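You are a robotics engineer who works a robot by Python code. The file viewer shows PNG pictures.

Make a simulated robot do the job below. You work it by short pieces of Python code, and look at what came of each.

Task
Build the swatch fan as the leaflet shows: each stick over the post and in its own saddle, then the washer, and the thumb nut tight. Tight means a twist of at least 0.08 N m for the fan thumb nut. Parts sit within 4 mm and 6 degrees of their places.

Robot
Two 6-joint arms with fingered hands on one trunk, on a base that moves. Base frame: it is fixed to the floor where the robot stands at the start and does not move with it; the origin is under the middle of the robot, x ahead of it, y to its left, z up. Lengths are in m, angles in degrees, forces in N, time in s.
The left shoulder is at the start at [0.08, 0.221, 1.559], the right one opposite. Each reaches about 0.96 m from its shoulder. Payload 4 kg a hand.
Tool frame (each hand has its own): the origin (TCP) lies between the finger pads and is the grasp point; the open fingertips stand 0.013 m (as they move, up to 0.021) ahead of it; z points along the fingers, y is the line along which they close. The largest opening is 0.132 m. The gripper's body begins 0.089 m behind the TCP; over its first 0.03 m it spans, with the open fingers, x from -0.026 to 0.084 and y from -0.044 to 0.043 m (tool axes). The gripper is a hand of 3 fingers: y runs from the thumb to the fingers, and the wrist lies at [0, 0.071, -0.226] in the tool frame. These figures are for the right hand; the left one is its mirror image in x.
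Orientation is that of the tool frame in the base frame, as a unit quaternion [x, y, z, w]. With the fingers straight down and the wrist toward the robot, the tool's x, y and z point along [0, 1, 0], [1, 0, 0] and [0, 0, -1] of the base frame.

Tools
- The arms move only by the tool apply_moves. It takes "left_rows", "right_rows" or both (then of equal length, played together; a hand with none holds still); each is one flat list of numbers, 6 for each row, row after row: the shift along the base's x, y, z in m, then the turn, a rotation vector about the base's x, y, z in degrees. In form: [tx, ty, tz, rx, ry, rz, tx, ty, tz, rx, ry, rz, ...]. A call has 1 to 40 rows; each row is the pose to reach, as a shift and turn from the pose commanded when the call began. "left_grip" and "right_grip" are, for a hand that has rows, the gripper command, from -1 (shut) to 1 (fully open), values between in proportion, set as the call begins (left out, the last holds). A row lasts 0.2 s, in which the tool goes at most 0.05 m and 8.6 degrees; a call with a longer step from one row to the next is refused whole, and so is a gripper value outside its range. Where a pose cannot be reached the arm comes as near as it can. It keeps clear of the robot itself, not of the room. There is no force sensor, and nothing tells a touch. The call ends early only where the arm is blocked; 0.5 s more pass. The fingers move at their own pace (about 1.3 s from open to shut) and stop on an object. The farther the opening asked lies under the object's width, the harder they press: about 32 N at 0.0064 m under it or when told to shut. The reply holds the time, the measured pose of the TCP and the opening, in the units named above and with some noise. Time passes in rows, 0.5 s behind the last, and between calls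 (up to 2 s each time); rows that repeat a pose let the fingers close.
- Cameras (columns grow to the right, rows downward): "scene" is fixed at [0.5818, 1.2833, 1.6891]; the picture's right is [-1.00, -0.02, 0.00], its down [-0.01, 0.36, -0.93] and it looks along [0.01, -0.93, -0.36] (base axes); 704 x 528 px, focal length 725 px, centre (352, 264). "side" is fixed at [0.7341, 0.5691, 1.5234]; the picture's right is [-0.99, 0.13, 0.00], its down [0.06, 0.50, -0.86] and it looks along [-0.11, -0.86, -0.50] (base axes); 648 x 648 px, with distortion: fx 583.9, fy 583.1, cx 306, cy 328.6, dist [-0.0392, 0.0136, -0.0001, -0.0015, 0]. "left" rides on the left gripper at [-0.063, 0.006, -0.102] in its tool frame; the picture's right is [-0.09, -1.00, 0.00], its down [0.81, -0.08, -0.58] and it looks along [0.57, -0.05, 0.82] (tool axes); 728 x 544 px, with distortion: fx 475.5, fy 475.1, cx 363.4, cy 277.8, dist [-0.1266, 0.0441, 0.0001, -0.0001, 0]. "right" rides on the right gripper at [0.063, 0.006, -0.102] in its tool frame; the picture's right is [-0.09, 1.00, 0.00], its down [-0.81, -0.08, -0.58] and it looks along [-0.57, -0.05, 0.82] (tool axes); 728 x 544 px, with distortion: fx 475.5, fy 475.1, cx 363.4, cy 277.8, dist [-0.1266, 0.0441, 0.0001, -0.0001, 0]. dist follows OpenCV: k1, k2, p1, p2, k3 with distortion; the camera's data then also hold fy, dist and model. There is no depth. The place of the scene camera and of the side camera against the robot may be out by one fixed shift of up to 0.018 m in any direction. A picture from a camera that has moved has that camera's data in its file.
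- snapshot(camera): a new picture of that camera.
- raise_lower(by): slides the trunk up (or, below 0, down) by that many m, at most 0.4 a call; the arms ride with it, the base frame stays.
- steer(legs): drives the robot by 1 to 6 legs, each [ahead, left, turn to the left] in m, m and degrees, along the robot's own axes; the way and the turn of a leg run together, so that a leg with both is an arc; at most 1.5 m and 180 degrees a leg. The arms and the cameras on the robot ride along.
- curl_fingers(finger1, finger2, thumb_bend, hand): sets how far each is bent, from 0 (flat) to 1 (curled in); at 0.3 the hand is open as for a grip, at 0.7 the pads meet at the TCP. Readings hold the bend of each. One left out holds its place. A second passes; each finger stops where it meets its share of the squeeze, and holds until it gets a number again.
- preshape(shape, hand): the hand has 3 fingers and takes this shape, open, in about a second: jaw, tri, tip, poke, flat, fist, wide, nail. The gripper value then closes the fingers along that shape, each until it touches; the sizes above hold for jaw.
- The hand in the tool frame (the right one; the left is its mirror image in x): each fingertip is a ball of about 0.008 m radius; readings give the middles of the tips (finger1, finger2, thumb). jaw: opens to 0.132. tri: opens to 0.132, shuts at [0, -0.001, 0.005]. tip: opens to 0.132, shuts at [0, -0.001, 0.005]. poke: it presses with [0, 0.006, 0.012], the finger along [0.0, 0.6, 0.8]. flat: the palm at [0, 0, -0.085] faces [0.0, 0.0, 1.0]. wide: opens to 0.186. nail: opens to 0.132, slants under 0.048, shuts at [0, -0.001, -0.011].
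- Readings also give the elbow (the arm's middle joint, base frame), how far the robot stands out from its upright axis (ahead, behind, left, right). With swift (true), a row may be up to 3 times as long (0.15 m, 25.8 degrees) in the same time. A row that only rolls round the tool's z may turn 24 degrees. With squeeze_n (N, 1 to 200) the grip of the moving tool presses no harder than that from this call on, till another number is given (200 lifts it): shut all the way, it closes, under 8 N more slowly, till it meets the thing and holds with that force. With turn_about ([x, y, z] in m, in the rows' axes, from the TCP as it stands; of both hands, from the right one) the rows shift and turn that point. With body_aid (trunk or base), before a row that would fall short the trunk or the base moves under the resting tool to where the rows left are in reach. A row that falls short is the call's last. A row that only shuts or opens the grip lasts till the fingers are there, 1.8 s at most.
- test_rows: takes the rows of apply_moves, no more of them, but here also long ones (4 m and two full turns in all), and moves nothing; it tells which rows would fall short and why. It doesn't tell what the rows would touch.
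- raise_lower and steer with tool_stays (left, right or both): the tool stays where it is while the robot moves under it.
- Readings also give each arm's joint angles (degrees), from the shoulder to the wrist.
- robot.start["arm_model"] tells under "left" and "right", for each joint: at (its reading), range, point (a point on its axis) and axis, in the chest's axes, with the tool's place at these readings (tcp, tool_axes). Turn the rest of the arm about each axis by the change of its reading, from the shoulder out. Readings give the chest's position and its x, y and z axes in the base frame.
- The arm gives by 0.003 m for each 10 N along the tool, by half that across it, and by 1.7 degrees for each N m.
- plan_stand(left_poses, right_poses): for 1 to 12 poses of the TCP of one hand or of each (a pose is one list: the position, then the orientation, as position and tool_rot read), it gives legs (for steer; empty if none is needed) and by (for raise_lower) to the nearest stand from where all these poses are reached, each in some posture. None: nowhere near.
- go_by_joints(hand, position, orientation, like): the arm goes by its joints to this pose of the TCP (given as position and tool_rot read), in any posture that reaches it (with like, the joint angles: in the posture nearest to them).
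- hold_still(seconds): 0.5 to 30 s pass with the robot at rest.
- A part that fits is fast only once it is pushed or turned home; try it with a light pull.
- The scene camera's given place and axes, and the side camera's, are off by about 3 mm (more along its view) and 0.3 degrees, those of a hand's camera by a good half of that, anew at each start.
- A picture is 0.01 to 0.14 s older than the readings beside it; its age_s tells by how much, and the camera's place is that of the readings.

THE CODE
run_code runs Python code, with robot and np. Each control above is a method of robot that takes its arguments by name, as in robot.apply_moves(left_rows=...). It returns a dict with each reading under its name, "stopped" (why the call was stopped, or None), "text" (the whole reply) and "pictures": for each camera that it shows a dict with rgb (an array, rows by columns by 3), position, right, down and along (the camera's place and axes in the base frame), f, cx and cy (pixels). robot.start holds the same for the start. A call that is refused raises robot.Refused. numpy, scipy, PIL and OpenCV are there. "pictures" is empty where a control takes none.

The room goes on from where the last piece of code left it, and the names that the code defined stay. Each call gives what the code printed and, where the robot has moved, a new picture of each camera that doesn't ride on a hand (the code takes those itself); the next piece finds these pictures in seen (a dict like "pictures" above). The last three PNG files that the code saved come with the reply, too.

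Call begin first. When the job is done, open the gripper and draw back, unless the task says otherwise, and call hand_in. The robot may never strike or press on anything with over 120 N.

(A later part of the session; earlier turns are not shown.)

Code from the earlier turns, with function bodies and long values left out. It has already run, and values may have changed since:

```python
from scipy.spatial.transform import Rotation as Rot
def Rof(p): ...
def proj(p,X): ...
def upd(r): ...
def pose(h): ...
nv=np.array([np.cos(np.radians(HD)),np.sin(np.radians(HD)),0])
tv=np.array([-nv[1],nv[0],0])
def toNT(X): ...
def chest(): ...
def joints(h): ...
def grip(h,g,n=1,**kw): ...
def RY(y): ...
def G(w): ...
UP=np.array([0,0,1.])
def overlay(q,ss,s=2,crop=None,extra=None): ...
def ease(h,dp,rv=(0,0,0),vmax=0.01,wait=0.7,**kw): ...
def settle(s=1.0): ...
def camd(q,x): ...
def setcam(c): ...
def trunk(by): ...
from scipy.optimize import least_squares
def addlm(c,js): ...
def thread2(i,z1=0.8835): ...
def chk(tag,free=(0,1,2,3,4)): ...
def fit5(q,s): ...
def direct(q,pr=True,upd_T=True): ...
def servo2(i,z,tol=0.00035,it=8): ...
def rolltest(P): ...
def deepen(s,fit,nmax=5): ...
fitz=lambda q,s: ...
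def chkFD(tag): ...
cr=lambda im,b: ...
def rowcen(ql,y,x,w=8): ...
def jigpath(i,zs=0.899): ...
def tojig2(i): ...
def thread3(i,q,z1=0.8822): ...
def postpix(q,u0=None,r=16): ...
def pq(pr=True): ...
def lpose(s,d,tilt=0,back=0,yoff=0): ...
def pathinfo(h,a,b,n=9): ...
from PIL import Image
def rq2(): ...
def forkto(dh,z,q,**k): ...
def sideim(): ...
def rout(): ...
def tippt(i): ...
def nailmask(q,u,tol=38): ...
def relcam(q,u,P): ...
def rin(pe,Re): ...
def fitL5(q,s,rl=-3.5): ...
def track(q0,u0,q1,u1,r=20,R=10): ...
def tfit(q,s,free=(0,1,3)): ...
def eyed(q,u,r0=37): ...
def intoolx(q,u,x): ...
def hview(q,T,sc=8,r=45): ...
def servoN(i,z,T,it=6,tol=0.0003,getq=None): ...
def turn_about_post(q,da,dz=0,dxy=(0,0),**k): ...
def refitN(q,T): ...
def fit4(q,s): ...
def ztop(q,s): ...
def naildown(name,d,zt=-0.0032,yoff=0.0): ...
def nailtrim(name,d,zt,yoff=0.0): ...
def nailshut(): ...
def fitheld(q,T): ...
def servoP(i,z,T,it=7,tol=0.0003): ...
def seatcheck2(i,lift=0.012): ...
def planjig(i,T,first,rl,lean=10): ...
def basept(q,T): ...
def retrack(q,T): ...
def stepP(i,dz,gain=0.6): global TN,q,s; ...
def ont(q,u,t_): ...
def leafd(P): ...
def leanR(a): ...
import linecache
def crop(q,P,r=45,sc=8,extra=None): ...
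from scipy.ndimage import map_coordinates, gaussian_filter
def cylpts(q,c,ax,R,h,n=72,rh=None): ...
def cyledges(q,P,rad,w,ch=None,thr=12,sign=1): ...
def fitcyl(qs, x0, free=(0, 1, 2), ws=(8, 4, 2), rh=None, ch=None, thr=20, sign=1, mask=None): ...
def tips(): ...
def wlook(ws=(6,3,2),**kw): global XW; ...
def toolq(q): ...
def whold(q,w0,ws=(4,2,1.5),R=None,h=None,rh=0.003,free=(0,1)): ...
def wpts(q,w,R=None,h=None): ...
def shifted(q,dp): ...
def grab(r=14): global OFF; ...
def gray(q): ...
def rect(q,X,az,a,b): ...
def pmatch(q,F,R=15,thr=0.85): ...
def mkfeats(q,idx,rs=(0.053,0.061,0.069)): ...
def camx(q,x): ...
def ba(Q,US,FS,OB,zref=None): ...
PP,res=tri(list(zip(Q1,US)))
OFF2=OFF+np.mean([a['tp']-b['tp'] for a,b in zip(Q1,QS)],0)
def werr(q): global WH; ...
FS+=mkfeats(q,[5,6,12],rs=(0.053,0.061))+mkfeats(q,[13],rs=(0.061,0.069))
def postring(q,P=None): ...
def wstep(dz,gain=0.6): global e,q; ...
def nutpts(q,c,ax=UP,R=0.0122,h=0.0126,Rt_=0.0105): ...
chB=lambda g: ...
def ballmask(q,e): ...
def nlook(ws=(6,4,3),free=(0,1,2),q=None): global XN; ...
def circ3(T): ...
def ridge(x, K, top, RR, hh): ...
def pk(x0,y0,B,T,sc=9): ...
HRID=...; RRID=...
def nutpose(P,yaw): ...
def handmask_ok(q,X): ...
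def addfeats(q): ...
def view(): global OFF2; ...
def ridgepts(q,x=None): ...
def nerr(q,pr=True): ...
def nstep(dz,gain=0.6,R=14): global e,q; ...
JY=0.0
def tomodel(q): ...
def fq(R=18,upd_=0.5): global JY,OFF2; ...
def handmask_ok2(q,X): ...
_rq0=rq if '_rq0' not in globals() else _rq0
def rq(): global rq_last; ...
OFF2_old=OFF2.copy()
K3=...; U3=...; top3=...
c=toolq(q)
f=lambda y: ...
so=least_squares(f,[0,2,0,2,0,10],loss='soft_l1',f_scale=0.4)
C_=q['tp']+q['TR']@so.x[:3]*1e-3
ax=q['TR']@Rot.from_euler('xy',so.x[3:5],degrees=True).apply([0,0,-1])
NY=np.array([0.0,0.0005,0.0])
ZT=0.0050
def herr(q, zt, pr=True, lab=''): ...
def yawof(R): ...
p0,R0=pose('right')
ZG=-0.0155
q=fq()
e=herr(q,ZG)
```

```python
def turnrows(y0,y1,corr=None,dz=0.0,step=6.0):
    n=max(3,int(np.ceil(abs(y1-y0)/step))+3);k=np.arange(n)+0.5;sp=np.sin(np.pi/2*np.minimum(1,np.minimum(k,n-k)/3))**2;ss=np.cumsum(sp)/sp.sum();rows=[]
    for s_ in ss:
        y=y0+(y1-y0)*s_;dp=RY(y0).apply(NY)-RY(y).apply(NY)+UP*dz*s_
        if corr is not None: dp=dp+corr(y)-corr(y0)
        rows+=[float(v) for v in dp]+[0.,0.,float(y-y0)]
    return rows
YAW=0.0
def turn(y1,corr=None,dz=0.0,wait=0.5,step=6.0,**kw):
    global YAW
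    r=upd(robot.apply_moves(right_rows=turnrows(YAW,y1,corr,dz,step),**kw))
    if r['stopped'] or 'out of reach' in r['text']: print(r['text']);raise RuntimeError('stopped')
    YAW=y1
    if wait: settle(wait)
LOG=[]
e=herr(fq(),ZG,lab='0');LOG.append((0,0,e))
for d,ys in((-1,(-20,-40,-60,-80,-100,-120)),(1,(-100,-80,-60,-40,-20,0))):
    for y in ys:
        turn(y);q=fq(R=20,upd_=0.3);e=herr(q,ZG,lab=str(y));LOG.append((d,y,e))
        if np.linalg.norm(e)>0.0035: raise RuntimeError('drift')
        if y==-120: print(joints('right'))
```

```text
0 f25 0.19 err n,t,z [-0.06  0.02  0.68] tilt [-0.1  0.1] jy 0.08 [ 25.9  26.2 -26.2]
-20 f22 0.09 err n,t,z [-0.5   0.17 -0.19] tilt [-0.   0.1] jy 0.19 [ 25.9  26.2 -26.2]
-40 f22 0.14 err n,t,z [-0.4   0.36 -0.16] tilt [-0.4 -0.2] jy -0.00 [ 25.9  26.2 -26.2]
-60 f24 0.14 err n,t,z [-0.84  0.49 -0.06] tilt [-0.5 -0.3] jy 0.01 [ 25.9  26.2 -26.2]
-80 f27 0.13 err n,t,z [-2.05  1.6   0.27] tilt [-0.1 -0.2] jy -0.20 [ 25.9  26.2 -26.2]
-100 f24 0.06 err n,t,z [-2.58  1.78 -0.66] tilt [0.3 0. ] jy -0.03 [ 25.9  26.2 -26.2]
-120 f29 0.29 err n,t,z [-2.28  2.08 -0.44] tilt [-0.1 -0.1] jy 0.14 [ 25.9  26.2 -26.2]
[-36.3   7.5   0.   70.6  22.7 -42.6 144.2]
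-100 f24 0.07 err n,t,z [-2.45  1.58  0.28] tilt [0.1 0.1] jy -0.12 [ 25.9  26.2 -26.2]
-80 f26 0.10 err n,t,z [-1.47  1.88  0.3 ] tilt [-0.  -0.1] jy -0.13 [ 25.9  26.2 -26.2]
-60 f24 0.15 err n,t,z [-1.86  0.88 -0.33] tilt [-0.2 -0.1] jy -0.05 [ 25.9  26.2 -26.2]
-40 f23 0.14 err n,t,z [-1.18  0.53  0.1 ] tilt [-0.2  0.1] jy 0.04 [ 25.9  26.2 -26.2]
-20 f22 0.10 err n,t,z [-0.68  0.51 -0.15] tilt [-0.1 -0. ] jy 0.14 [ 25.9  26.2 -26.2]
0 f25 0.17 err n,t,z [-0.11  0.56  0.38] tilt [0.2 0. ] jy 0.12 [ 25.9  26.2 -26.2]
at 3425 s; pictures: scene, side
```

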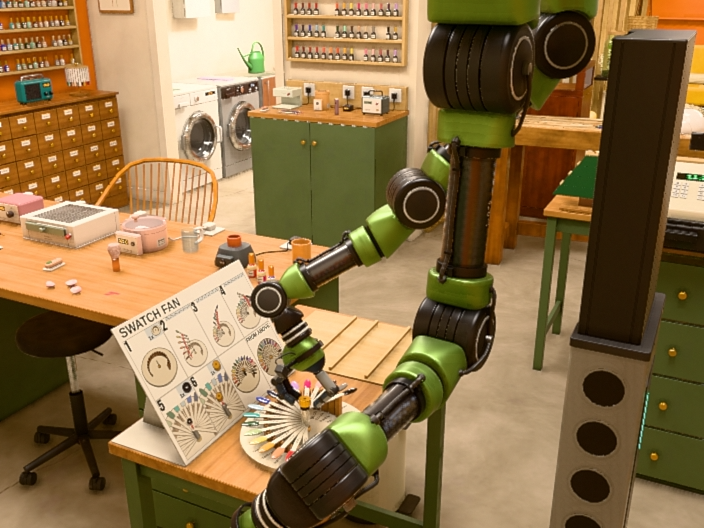

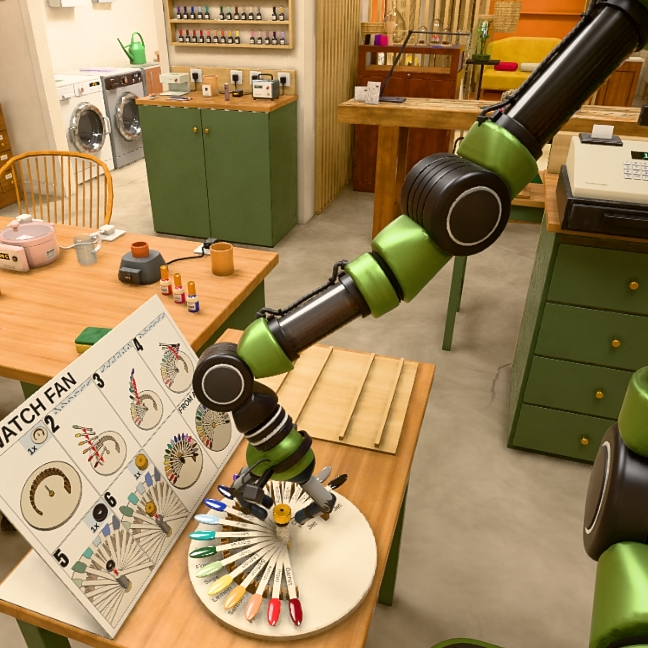

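```python
Yl=np.radians([l[1] for l in LOG]);El=np.array([l[2] for l in LOG]);Bm=lambda y:np.c_[np.ones_like(y),np.cos(y),np.sin(y)]
CF=np.linalg.lstsq(Bm(Yl),El,rcond=None)[0];print((El-Bm(Yl)@CF).std(0)*1000)
CF[:,2]*=0.5
corr=lambda y:(Bm(np.radians(np.array([y],float)))@CF)[0]
print([(toNT(corr(y)-corr(0))*1000).round(2) for y in(-30,-60,-90,-120)])
RF=12.72;HF=11.5
def flute(q,x,n=128):
    # x: dn,dt (mm from the axis), top ring height above post top (mm), spin (deg)
    a=np.radians(np.arange(n)*360/n+x[3]);fr=(np.arange(n)*16/n)%1;r=(RF-0.62*np.sin(np.pi*fr)**0.9)*1e-3
    rad=np.cos(a)[:,None]*nv+np.sin(a)[:,None]*tv;c=PP+(nv*x[0]+tv*x[1]+UP*x[2])*1e-3
    v=q['position']-c;cs=rad@v/np.linalg.norm(v[:2]);near=cs>0.1
    return c+rad*r[:,None]-near[:,None]*UP*HF*1e-3,rad,np.abs(cs-0.1)>0.4
def fitflute(q,z0,free=(0,1,2,3),zr=1.5):
    g=q['rgb'].astype(float);g=gaussian_filter(g[...,0]-g[...,2],0.7);best=[]
    P,rad,ok=flute(q,[0,0,z0,0]);
    def score(x):
        P,rad,ok=flute(q,x);u1=proj(q,P-rad*0.00025);u2=proj(q,P+rad*0.00025);ok=ok&ballmask(q,u1)
        d=map_coordinates(g,[u1[:,1],u1[:,0]],order=1)-map_coordinates(g,[u2[:,1],u2[:,0]],order=1)
        return np.sqrt(np.clip(d[ok],0,None)).mean()
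    for z in np.arange(z0-zr,z0+zr+0.01,0.5):
        for sp in np.arange(0,22.5,3.75): best.append((score([0,0,z,sp]),z,sp))
    _,z,sp=max(best);x=np.array([0,0,z,sp]);free=list(free);sc=np.array([1,1,1,8.])[free]
    def f(y):
        t=x.copy();t[free]=x[free]+y*sc;return -score(t)+0.05*(t[0]**2+t[1]**2)
    from scipy.optimize import minimize
    so=minimize(f,np.zeros(len(free)),method='Nelder-Mead',options=dict(xatol=0.01,fatol=1e-3,initial_simplex=np.vstack([np.zeros(len(free)),np.eye(len(free))*0.25])))
    x[free]+=so.x*sc;x[3]%=22.5;return x,-so.fun
import time;t_=time.time()
for fr in((2,3),(0,1,2,3)):
    x,sc_=fitflute(q,5.0,fr);print(x.round(2),round(sc_,2),time.time()-t_)
P,rad,ok=flute(q,x)
Image.fromarray(overlay(q,[],s=8,crop=(300,190,430,330),extra=P[ok])).save('a.png')
```

```text
[0.2867 0.2908 0.3247]
[array([-0.55,  0.19, -0.09]), array([-1.27,  0.67, -0.17]), array([-1.95,  1.32, -0.21]), array([-2.42,  1.96, -0.21])]
[0.   0.   5.2  9.61] 7.07 0.23682785034179688
[-0.3  -0.03  5.13  9.58] 7.44 0.5838944911956787
at 3425 s; pictures: a.png
```

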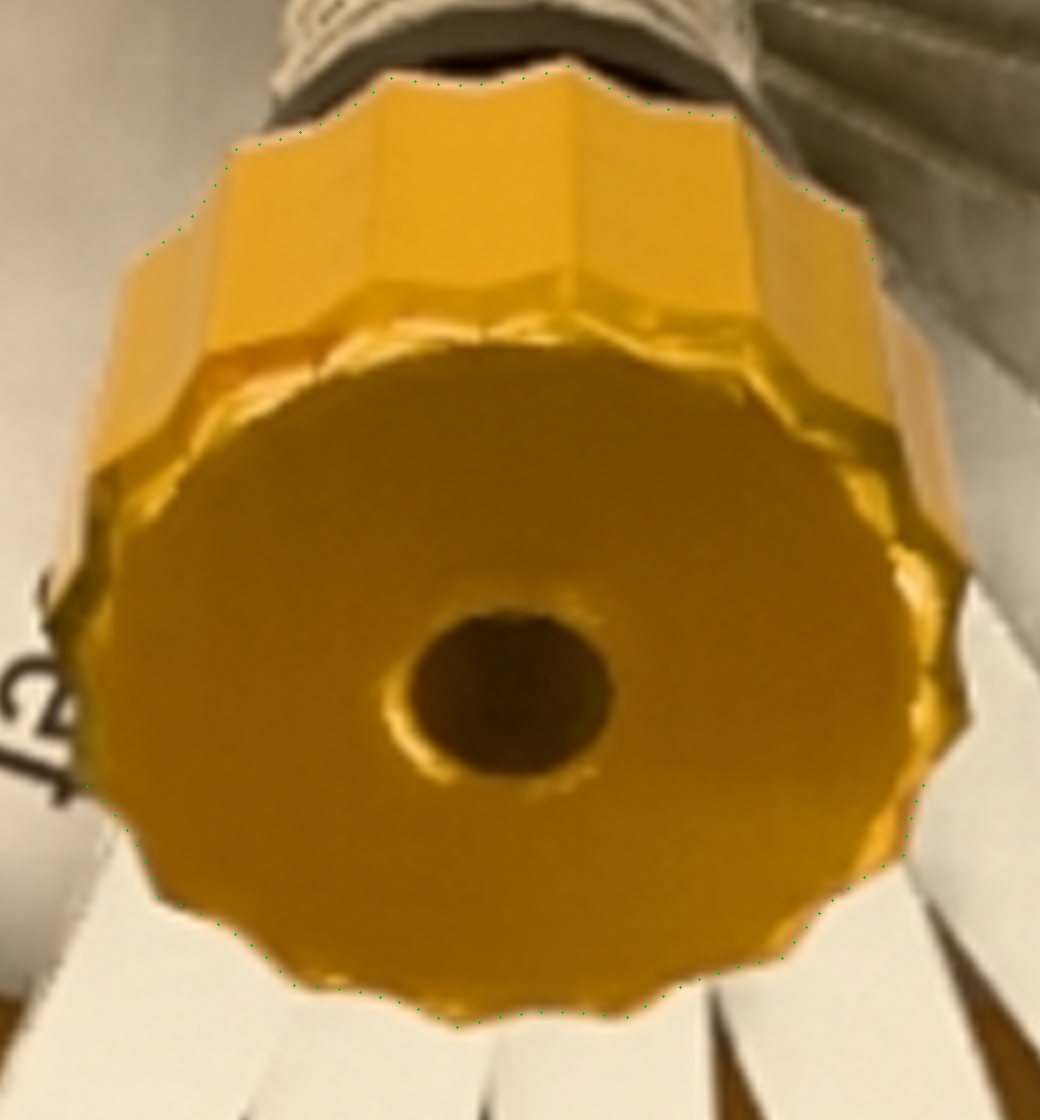

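```python
def centre(tol=0.00035,it=4,zt=None):
    global q,e
    for k in range(it+1):
        q=fq(R=16,upd_=0.3);e=herr(q,ZG if zt is None else zt,pr=False)
        if (np.linalg.norm(e[:2])<tol and abs(e[2])<0.0006) or k==it: break
        ease('right',e*(0.7 if np.linalg.norm(e)<0.0015 else 0.95),wait=0.5,vmax=0.003)
    return k
def state(lab,free=(2,3)):
    global q,e
    q=fq(R=16,upd_=0.3);e=herr(q,ZG,pr=False);x,sc_=fitflute(q,ZT*1000,free)
    print('%-6s f%d e'%(lab,q['nf']),(toNT(e)*1000).round(2),'jig',(toNT(q['post_real']-corr(YAW)+corr(0)-PP)*1000)[:2].round(1),'jy %.2f'%q['jy'],'nut z %.2f spin %.1f (hand %.1f) sc %.1f'%(x[2],x[3],(x[3]-yawof(Rot.from_matrix(q['TR'])))%22.5,sc_),np.array(tips())[:,1])
    return x
def nim(): return overlay(q,[],s=2.5,crop=(270,170,470,350))
ZT=0.00515
grip('right',G(0.029),n=3,squeeze_n=10);settle(0.3)
print(centre());state('open');ims=[nim()]
grip('right',-1,n=2,squeeze_n=5);settle(0.8);state('shut');ims.append(nim())
turn(-30,corr,dz=-0.0004);state('-30');ims.append(nim())
Image.fromarray(np.hstack(ims)).save('a.png')
```

```text
Traceback (most recent call last):
  File "code511", line 24, in rq
    rq_last=_rq0();return rq_last
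  File "code262", line 2, in rq
    def rq(): return setcam(camd(rshot(),JOFF))
                                 ~~~~~^^
  File "code44", line 4, in rshot
    q=shot('right');c=cq(q);c['TR']=Rof(q)@CT_R.T;c['tp0']=q['tp'];c['tp']=q['position']-c['TR']@CT_p;return c
                      ~~^^^
  File "code32", line 4, in cq
    def cq(q): return corr(q,HE[q.get('cam','right')])
                      ~~~~^^^^^^^^^^^^^^^^^^^^^^^^^^^^
TypeError: <lambda>() takes 1 positional argument but 2 were given
at 3426 s; pictures: scene, side
```

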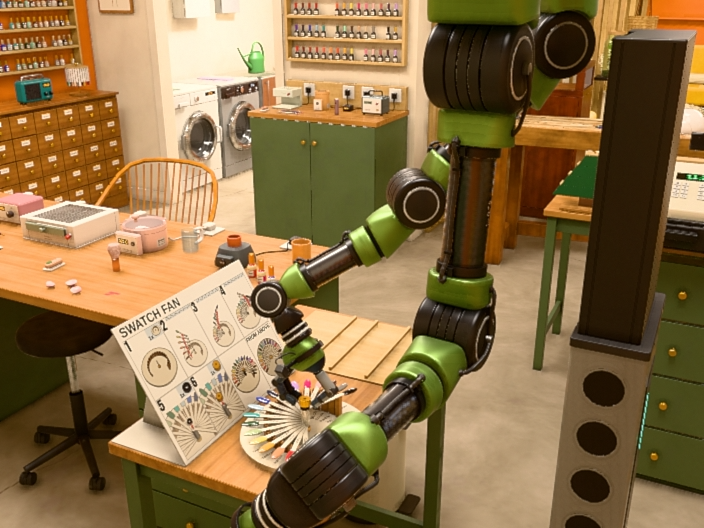

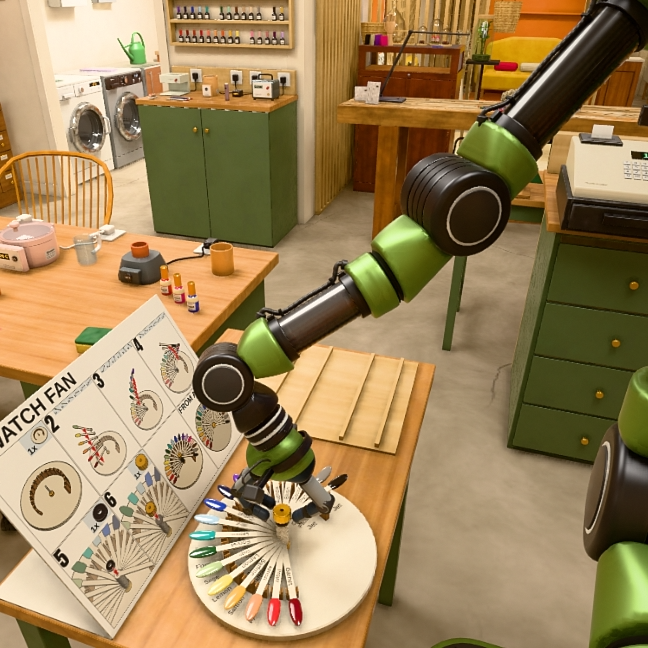

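```python
axc=corr
import ast
src=None
for k in range(1,60):
    L=''.join(linecache.getlines('code%d'%k))
    if 'def corr(' in L:
        for nd in ast.parse(L).body:
            if isinstance(nd,ast.FunctionDef) and nd.name=='corr': src=ast.get_source_segment(L,nd);print(k,src)
exec(src)
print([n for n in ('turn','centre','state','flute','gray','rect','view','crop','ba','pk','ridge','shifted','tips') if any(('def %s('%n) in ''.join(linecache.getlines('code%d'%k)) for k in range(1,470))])
def state(lab,free=(2,3)):
    global q,e
    q=fq(R=16,upd_=0.3);e=herr(q,ZG,pr=False);x,sc_=fitflute(q,ZT*1000,free)
    print('%-6s f%d e'%(lab,q['nf']),(toNT(e)*1000).round(2),'jig',(toNT(q['post_real']-axc(YAW)+axc(0)-PP)*1000)[:2].round(1),'jy %.2f'%q['jy'],'nut z %.2f spin %.1f (hand %.1f) sc %.1f'%(x[2],x[3],(x[3]-yawof(Rot.from_matrix(q['TR'])))%22.5,sc_),np.array(tips())[:,1])
    return x
state('test')
```

```text
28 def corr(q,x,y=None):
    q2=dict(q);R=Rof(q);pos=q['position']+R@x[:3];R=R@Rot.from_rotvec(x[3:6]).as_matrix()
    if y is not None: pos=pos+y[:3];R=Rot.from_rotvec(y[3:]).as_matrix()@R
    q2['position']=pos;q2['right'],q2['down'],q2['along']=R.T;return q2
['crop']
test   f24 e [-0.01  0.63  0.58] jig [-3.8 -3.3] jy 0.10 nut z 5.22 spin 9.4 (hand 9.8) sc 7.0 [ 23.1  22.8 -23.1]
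at 3426 s; pictures: none, as the robot has not moved
```

```python
print(centre());state('open');ims=[nim()]
grip('right',-1,n=2,squeeze_n=5);settle(0.8);state('shut');ims.append(nim())
turn(-30,axc,dz=-0.0004);state('-30');ims.append(nim())
Image.fromarray(np.hstack(ims)).save('a.png')
```

```text
2
open   f24 e [-0.34 -0.08 -0.39] jig [-4.  -2.7] jy 0.13 nut z 5.23 spin 9.6 (hand 9.9) sc 6.6 [ 23.1  22.8 -23.1]
shut   f24 e [-0.76  0.   -0.27] jig [-4.  -2.6] jy 0.14 nut z 5.32 spin 8.9 (hand 9.2) sc 6.9 [ 14.6  12.8 -21.5]
-30    f23 e [-0.75  0.16 -0.63] jig [-3.8 -1.3] jy 0.04 nut z 5.43 spin 9.7 (hand 17.4) sc 6.8 [ 14.3  14.5 -20.5]
at 3433 s; pictures: scene, side, a.png
```

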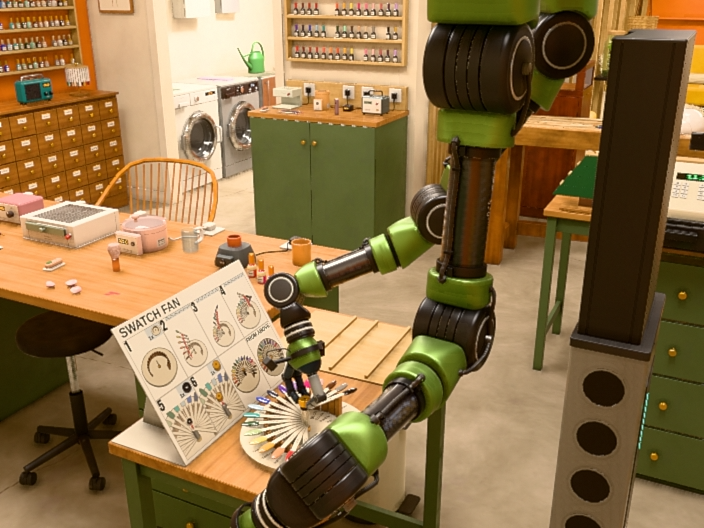

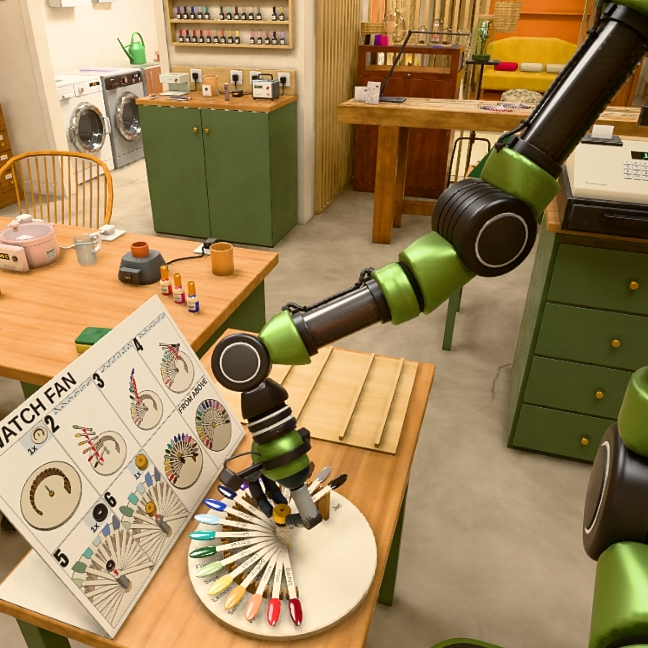

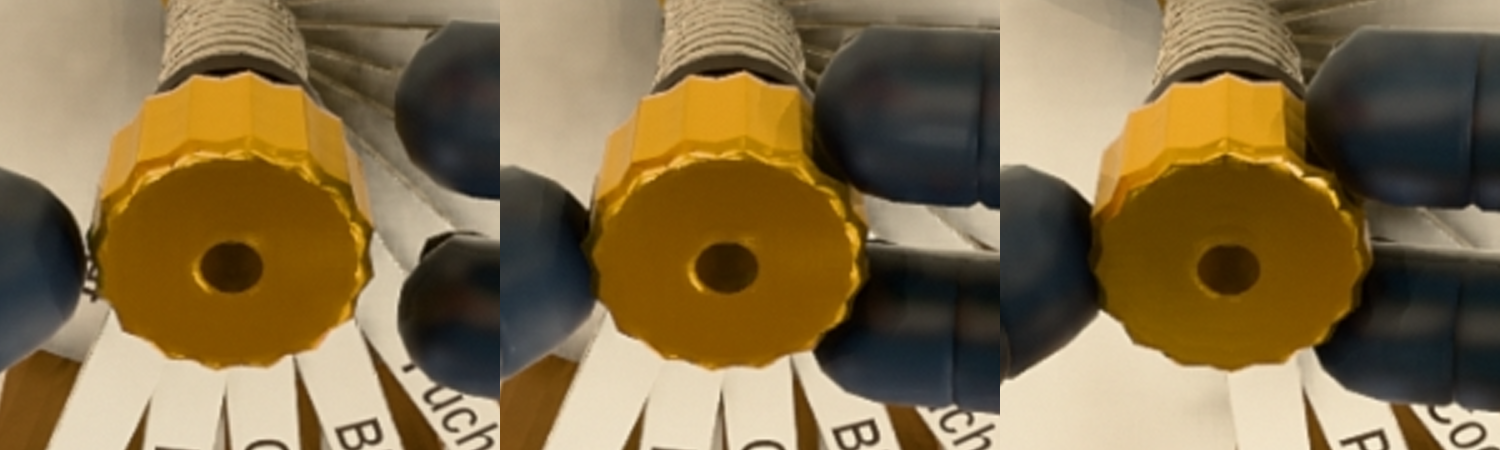

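```python
ims=[nim()]
turn(-37,axc);state('-37');ims.append(nim())
turn(-44,axc);state('-44');ims.append(nim())
Image.fromarray(np.hstack(ims)).save('a.png')
```

```text
-37    f20 e [-0.6   0.39 -0.39] jig [-2.7 -3. ] jy 0.09 nut z 5.54 spin 4.0 (hand 18.5) sc 6.9 [ 14.3  12.4 -20.5]
-44    f23 e [-0.36  0.52 -0.5 ] jig [-3.6 -1.5] jy 0.01 nut z 5.95 spin 19.7 (hand 18.6) sc 6.7 [ 14.3  14.4 -20.5]
at 3436 s; pictures: scene, side, a.png
```

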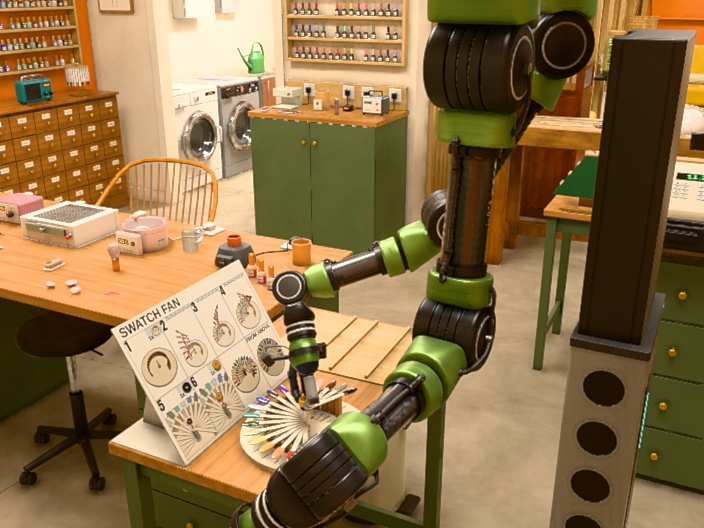

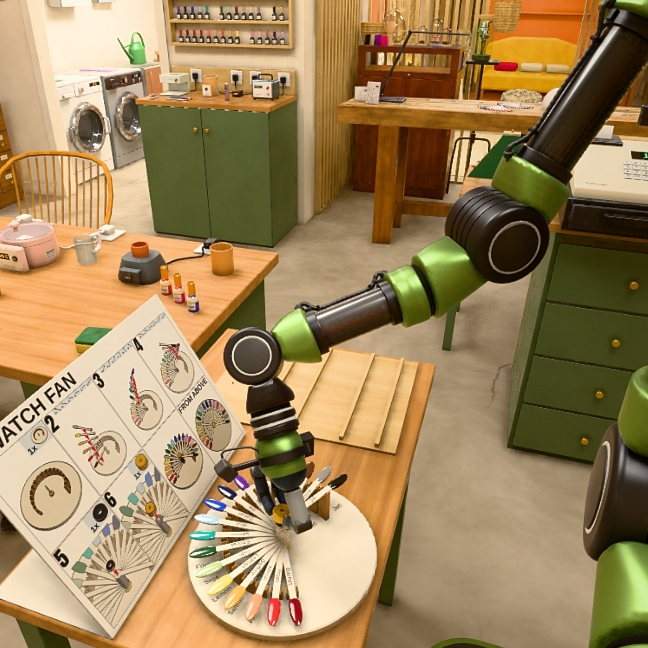

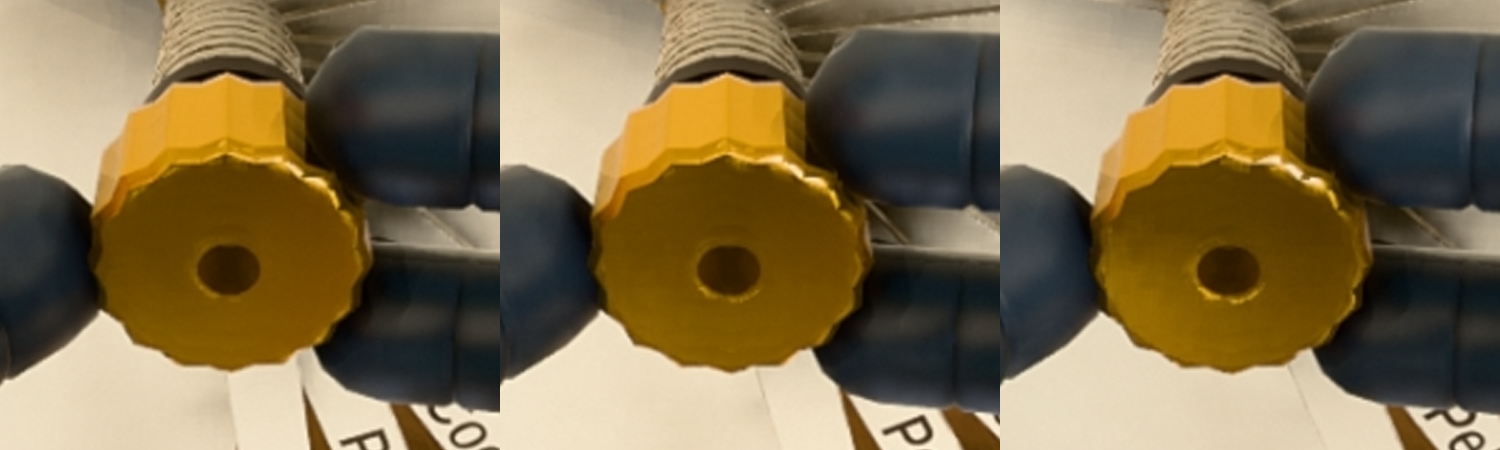

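```python
ims=[]
turn(-80,axc,dz=-0.0006);state('-80');state('-80',(0,1,2,3));ims.append(nim())
turn(-120,axc,dz=-0.0003);state('-120');ims.append(nim())
grip('right',G(0.030),n=2,squeeze_n=5);settle(0.3);state('open')
turn(0,axc,dz=0.0008);print(state('back'),fitflute(q,5.0)[0]);ims.append(nim())
Image.fromarray(np.hstack(ims)).save('a.png')
```

```text
-80    f26 e [-0.22  0.76  0.27] jig [-3.4 -3.1] jy -0.17 nut z 4.96 spin 6.2 (hand 18.6) sc 6.6 [ 14.3  14.4 -21.5]
-80    f26 e [-0.22  0.77  0.28] jig [-3.4 -3.1] jy -0.17 nut z 4.06 spin 6.8 (hand 19.3) sc 7.3 [ 14.3  14.4 -21.5]
-120   f25 e [ 0.66  1.15 -0.05] jig [-1.8 -2.9] jy 0.20 nut z 4.74 spin 10.9 (hand 18.7) sc 7.6 [ 14.3  13.3 -20.8]
open   f25 e [0.5  0.59 0.03] jig [-2.4 -2.1] jy 0.19 nut z 4.77 spin 11.8 (hand 19.5) sc 7.3 [ 23.3  22.7 -23.8]
back   f24 e [ 0.27  0.46 -0.62] jig [-3.4 -2.7] jy 0.21 nut z 5.01 spin 11.8 (hand 12.1) sc 6.8 [ 23.3  22.7 -23.8]
[ 0.      0.      5.0137 11.8478] [-0.389  -0.0711  4.8604 11.8621]
at 3449 s; pictures: scene, side, a.png
```

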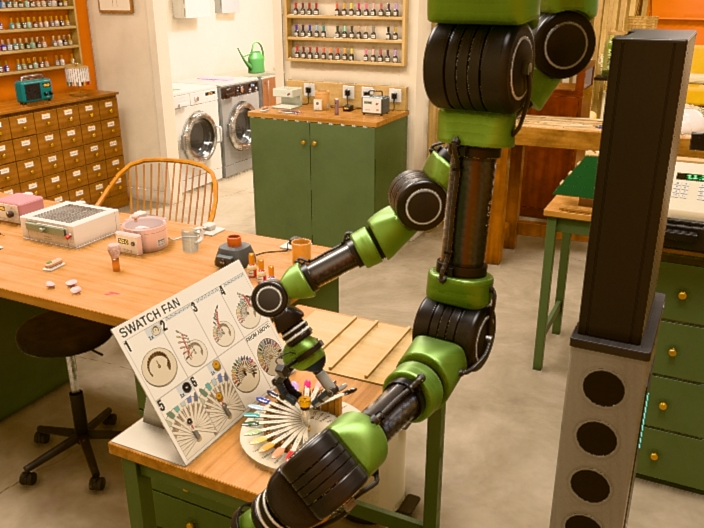

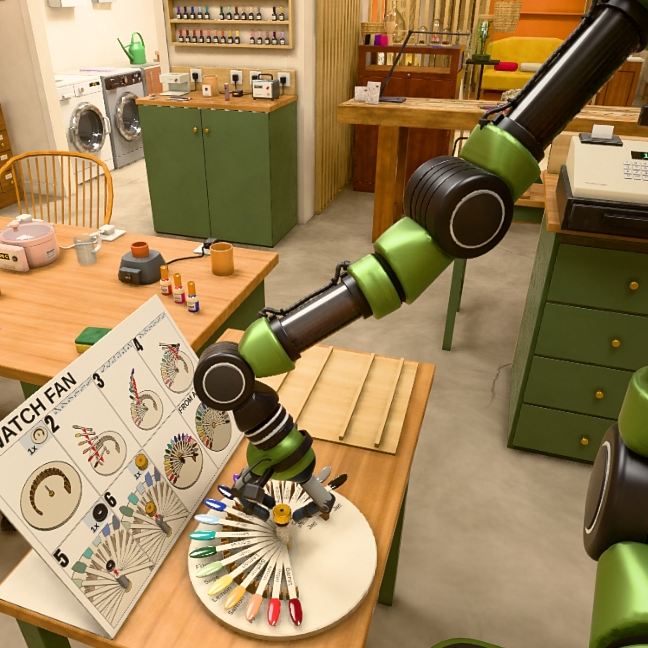

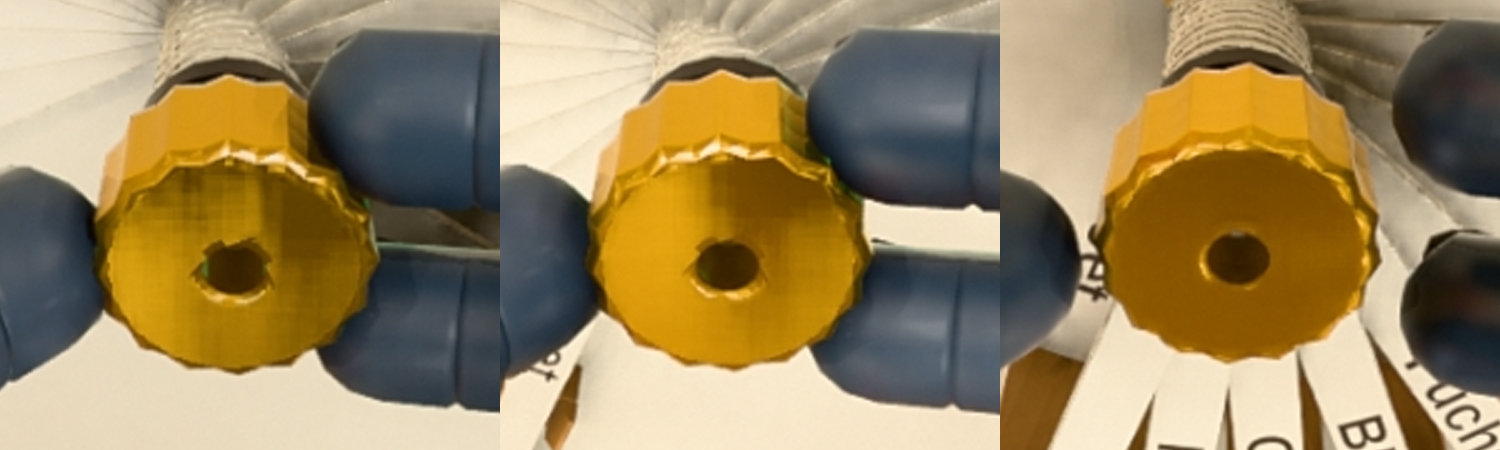

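```python
HIST=[]
def setz(z):
    global ZT,ZG
    ZT=z*1e-3;ZG=-min(0.0155,0.0139+ZT)
def inhand(): return (xs[3]-yawof(Rot.from_matrix(q['TR'])))%22.5
def stroke(sq=5,y1=-120):
    global xs
    k=centre(tol=0.0004,it=3)
    grip('right',-1,n=2,squeeze_n=sq);settle(0.6)
    a=state('shut');j0=q['jy']
    T=np.array(tips());assert T[0,1]>10 and T[1,1]>10 and T[2,1]<-16,'grip odd'
    turn(y1,axc,dz=-0.0004,wait=0.4);b=state('end')
    grip('right',G(0.030),n=2,squeeze_n=sq);settle(0.2)
    turn(0,axc,dz=0.0002,wait=0.5);c=state('back')
    lag=(c[3]-(a[3]+y1)+5)%22.5-5;dz=c[2]-ZT*1000;dj=q['jy']-j0
    print('   >>> z %.2f dz %.2f lag(mod 22.5) %.1f jig turn %.2f'%(c[2],dz,lag,dj));HIST.append((c[2],lag,q['jy']));setz(c[2]);return dz,lag,dj
setz(5.0)
for k in range(4):
    dz,lag,dj=stroke()
    if abs(dj)>1 or dz>-0.05: break
Image.fromarray(overlay(q,[],s=2,extra=postring(q))).save('a.png')
```

```text
shut   f24 e [-0.42 -0.32  0.4 ] jig [-3.  -2.1] jy 0.14 nut z 5.03 spin 12.5 (hand 12.8) sc 6.9 [ 14.7  14.8 -21.2]
end    f25 e [0.18 0.73 0.05] jig [-2.5 -2.4] jy 0.19 nut z 4.52 spin 10.2 (hand 17.9) sc 7.8 [ 14.7  14.1 -19.8]
back   f25 e [-0.1   0.12  0.35] jig [-3.4 -2.9] jy 0.15 nut z 4.71 spin 10.5 (hand 10.8) sc 6.8 [ 22.2  22.9 -22.8]
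   >>> z 4.71 dz -0.29 lag(mod 22.5) 5.5 jig turn 0.01
shut   f24 e [0.34 0.16 0.18] jig [-3.3 -2.9] jy 0.13 nut z 4.80 spin 9.9 (hand 10.2) sc 7.0 [ 17.3  15.1 -19.6]
end    f25 e [ 0.33 -0.35 -0.3 ] jig [-2.8 -3.5] jy 0.23 nut z 4.27 spin 6.6 (hand 14.4) sc 7.5 [ 17.3  15.1 -18.8]
back   f24 e [ 0.09  0.33 -0.14] jig [-5.3 -2.1] jy 0.12 nut z 4.53 spin 7.2 (hand 7.5) sc 6.9 [ 23.4  22.7 -24.3]
   >>> z 4.53 dz -0.18 lag(mod 22.5) 4.9 jig turn -0.01
shut   f24 e [ 0.22  0.18 -0.07] jig [-5.4 -2.2] jy 0.15 nut z 4.53 spin 7.2 (hand 7.6) sc 7.3 [ 16.5  15.2 -20.1]
end    f25 e [ 0.32  0.14 -0.09] jig [-2.4 -2. ] jy 0.19 nut z 4.00 spin 2.6 (hand 10.2) sc 7.4 [ 16.5  15.3 -20.1]
back   f25 e [-0.47 -0.28  0.04] jig [-3.6 -2.2] jy 0.15 nut z 4.23 spin 2.4 (hand 2.8) sc 7.0 [ 23.1  22.6 -24.3]
   >>> z 4.23 dz -0.30 lag(mod 22.5) 2.7 jig turn -0.01
shut   f24 e [0.2  0.42 0.18] jig [-4.  -3.5] jy 0.10 nut z 4.26 spin 2.6 (hand 3.0) sc 7.1 [ 15.7  14.1 -20.9]
end    f25 e [0.71 0.43 0.38] jig [-2.4 -3.5] jy 0.15 nut z 3.72 spin 17.7 (hand 2.8) sc 7.5 [ 15.8  14.1 -20.9]
back   f24 e [0.21 0.36 0.19] jig [-2.6 -2.6] jy 0.20 nut z 3.97 spin 18.5 (hand 18.7) sc 7.0 [ 23.3  23.3 -25. ]
   >>> z 3.97 dz -0.25 lag(mod 22.5) 0.9 jig turn 0.10
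at 3512 s; pictures: scene, side, a.png
```

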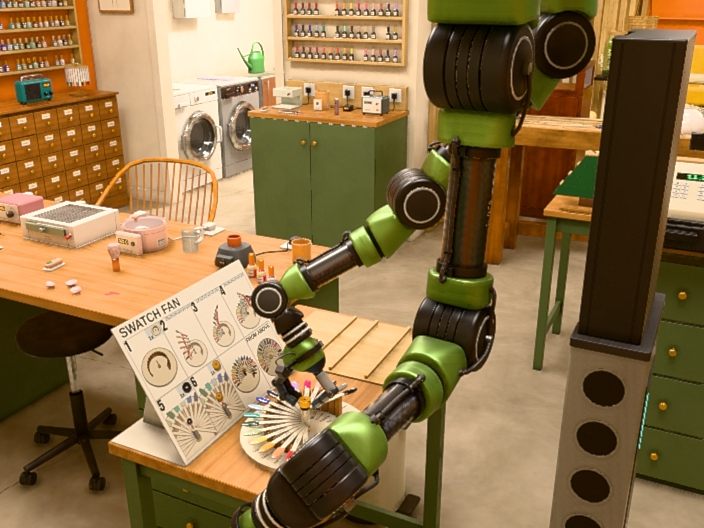

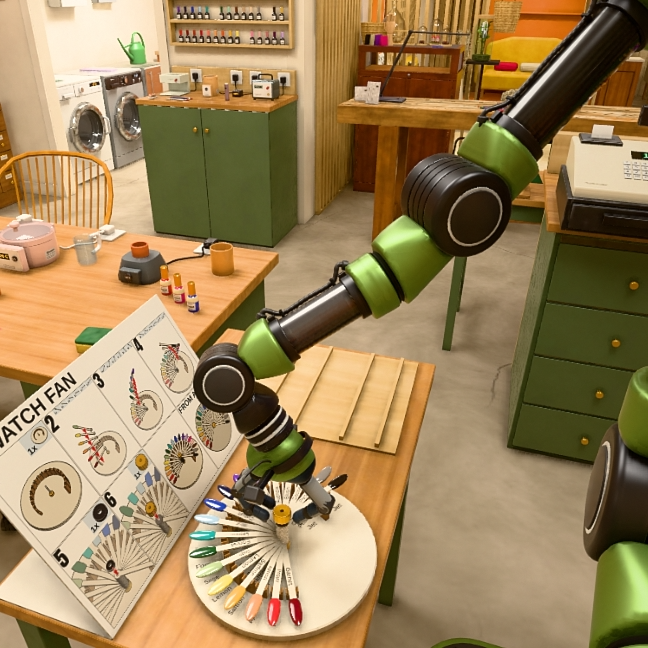

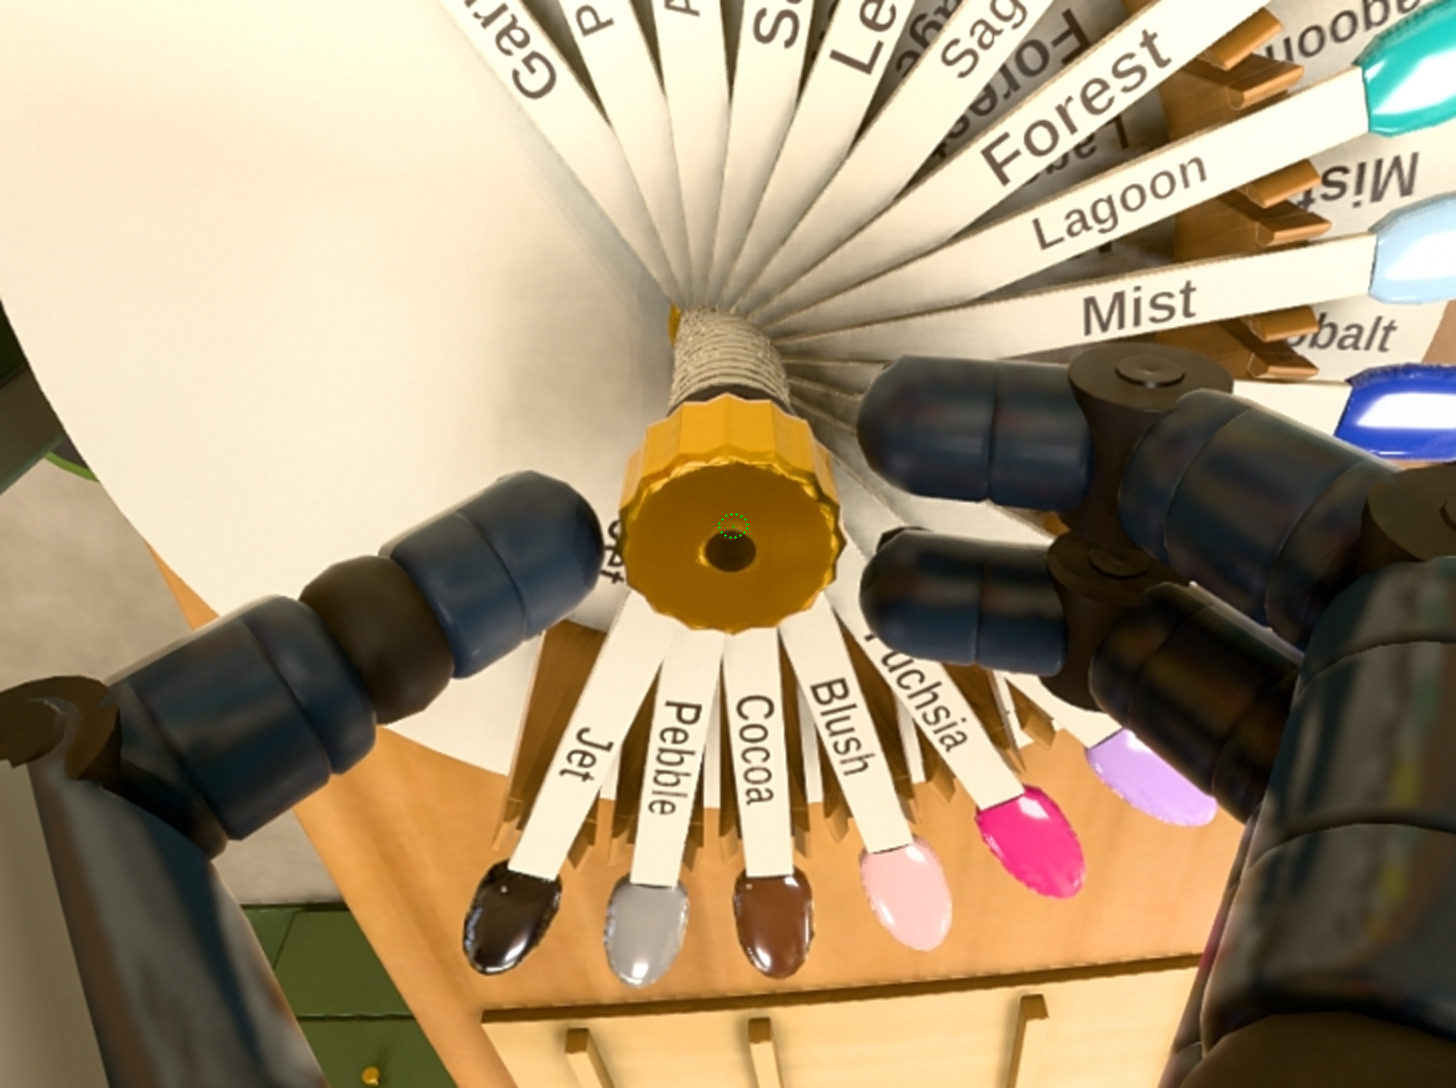

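```python
for k in range(9):
    dz,lag,dj=stroke()
    if abs(dj)>1 or dz>-0.1 or ZT<0.0019: break
Image.fromarray(overlay(q,[],s=2,extra=postring(q))).save('a.png')
```

```text
shut   f24 e [0.2  0.4  0.24] jig [-2.5 -2.6] jy 0.19 nut z 4.02 spin 19.2 (hand 19.4) sc 7.3 [ 16.1  13.6 -20.2]
end    f25 e [ 0.7   0.01 -0.15] jig [-2.2 -2.2] jy 0.18 nut z 3.46 spin 10.9 (hand 18.7) sc 7.5 [ 16.1  13.6 -18.9]
back   f25 e [ 0.54 -0.17  0.47] jig [-4.2 -2.5] jy 0.05 nut z 3.65 spin 11.1 (hand 11.4) sc 6.8 [ 22.8  22.5 -23.8]
   >>> z 3.65 dz -0.32 lag(mod 22.5) -0.7 jig turn -0.15
shut   f24 e [0.57 0.16 0.56] jig [-4.  -2.9] jy 0.09 nut z 3.76 spin 10.5 (hand 10.9) sc 6.9 [ 16.9  15.5 -18.6]
end    f25 e [ 0.29 -0.31  0.3 ] jig [-3.  -3.5] jy 0.24 nut z 3.25 spin 4.6 (hand 12.2) sc 7.5 [ 16.9  15.5 -18.6]
back   f25 e [0.45 0.21 1.04] jig [-4.3 -2.9] jy 0.07 nut z 3.42 spin 4.6 (hand 5.1) sc 6.8 [ 23.2  22.6 -24.3]
   >>> z 3.42 dz -0.23 lag(mod 22.5) 1.6 jig turn -0.02
shut   f24 e [-0.08  0.39  0.17] jig [-3.1 -2. ] jy 0.14 nut z 3.51 spin 4.9 (hand 5.4) sc 7.2 [ 17.2  14.6 -19.8]
end    f25 e [ 0.15  0.1  -0.16] jig [-3.1 -2.5] jy 0.15 nut z 2.95 spin 22.0 (hand 7.0) sc 7.4 [ 15.8  14.2 -19.8]
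back   f25 e [-0.25  0.11  0.28] jig [-4.1 -2.3] jy 0.08 nut z 3.17 spin 0.2 (hand 0.3) sc 6.8 [ 23.1  23.2 -24.5]
   >>> z 3.17 dz -0.26 lag(mod 22.5) 2.8 jig turn -0.06
shut   f24 e [-0.15  0.12  0.29] jig [-3.8 -2.4] jy 0.08 nut z 3.23 spin 0.4 (hand 0.5) sc 7.0 [ 16.4  13.7 -20.6]
end    f25 e [ 0.81  0.6  -0.17] jig [-2.1 -2.2] jy 0.15 nut z 2.72 spin 20.0 (hand 5.1) sc 7.3 [ 16.2  13.7 -20.6]
back   f25 e [-0.4   0.46 -0.05] jig [-4.5 -3.4] jy 0.11 nut z 2.87 spin 20.5 (hand 20.9) sc 7.1 [ 22.9  23.2 -23.8]
   >>> z 2.87 dz -0.30 lag(mod 22.5) 5.0 jig turn 0.03
shut   f24 e [ 0.23  0.33 -0.1 ] jig [-4.6 -3.3] jy 0.08 nut z 2.97 spin 20.8 (hand 21.1) sc 6.8 [ 17.   13.5 -20.6]
end    f25 e [0.7  0.15 0.15] jig [-4.  -2.2] jy 0.16 nut z 2.49 spin 2.5 (hand 10.1) sc 7.4 [ 16.3  13.5 -20.6]
back   f25 e [0.14 0.26 0.2 ] jig [-3.2 -2. ] jy 0.14 nut z 2.67 spin 2.4 (hand 2.7) sc 6.7 [ 22.8  22.7 -24.3]
   >>> z 2.67 dz -0.20 lag(mod 22.5) 11.6 jig turn 0.05
shut   f24 e [0.23 0.28 0.16] jig [-3.2 -2.1] jy 0.12 nut z 2.73 spin 2.5 (hand 2.8) sc 6.9 [ 16.2  14.7 -20.3]
end    f25 e [0.54 0.21 0.03] jig [-3.  -2.3] jy 0.22 nut z 2.24 spin 22.5 (hand 7.7) sc 7.4 [ 15.1  14.8 -20.3]
back   f25 e [-0.52 -0.37  0.06] jig [-4.  -1.9] jy 0.09 nut z 2.40 spin 0.4 (hand 0.7) sc 7.1 [ 22.8  23.  -25.3]
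   >>> z 2.40 dz -0.27 lag(mod 22.5) 5.4 jig turn -0.03
shut   f25 e [0.62 0.29 0.14] jig [-2.7 -2.6] jy 0.14 nut z 2.45 spin 1.6 (hand 1.8) sc 6.9 [ 17.5  15.1 -18.2]
end    f25 e [ 0.37 -0.16  0.13] jig [-2.5 -2.5] jy 0.15 nut z 1.98 spin 16.6 (hand 1.9) sc 7.2 [ 15.7  15.1 -18.5]
back   f25 e [ 0.32  0.03 -0.02] jig [-3.6 -2.6] jy 0.17 nut z 2.15 spin 17.7 (hand 18.1) sc 7.1 [ 22.6  22.7 -23.8]
   >>> z 2.15 dz -0.25 lag(mod 22.5) 1.1 jig turn 0.03
shut   f24 e [ 0.75  0.2  -0.11] jig [-3.6 -2.5] jy 0.14 nut z 2.20 spin 17.2 (hand 17.6) sc 6.9 [ 16.7  14.8 -19.4]
end    f25 e [ 1.19 -0.3  -0.47] jig [-3.3 -1.8] jy 0.07 nut z 1.94 spin 0.6 (hand 8.2) sc 7.3 [ 16.7  14.4 -19.4]
back   f25 e [0.61 0.5  0.05] jig [-3.3 -2.3] jy 0.13 nut z 2.07 spin 1.1 (hand 1.6) sc 7.2 [ 23.2  22.9 -22.9]
   >>> z 2.07 dz -0.09 lag(mod 22.5) 13.9 jig turn -0.02
at 3636 s; pictures: scene, side, a.png
```

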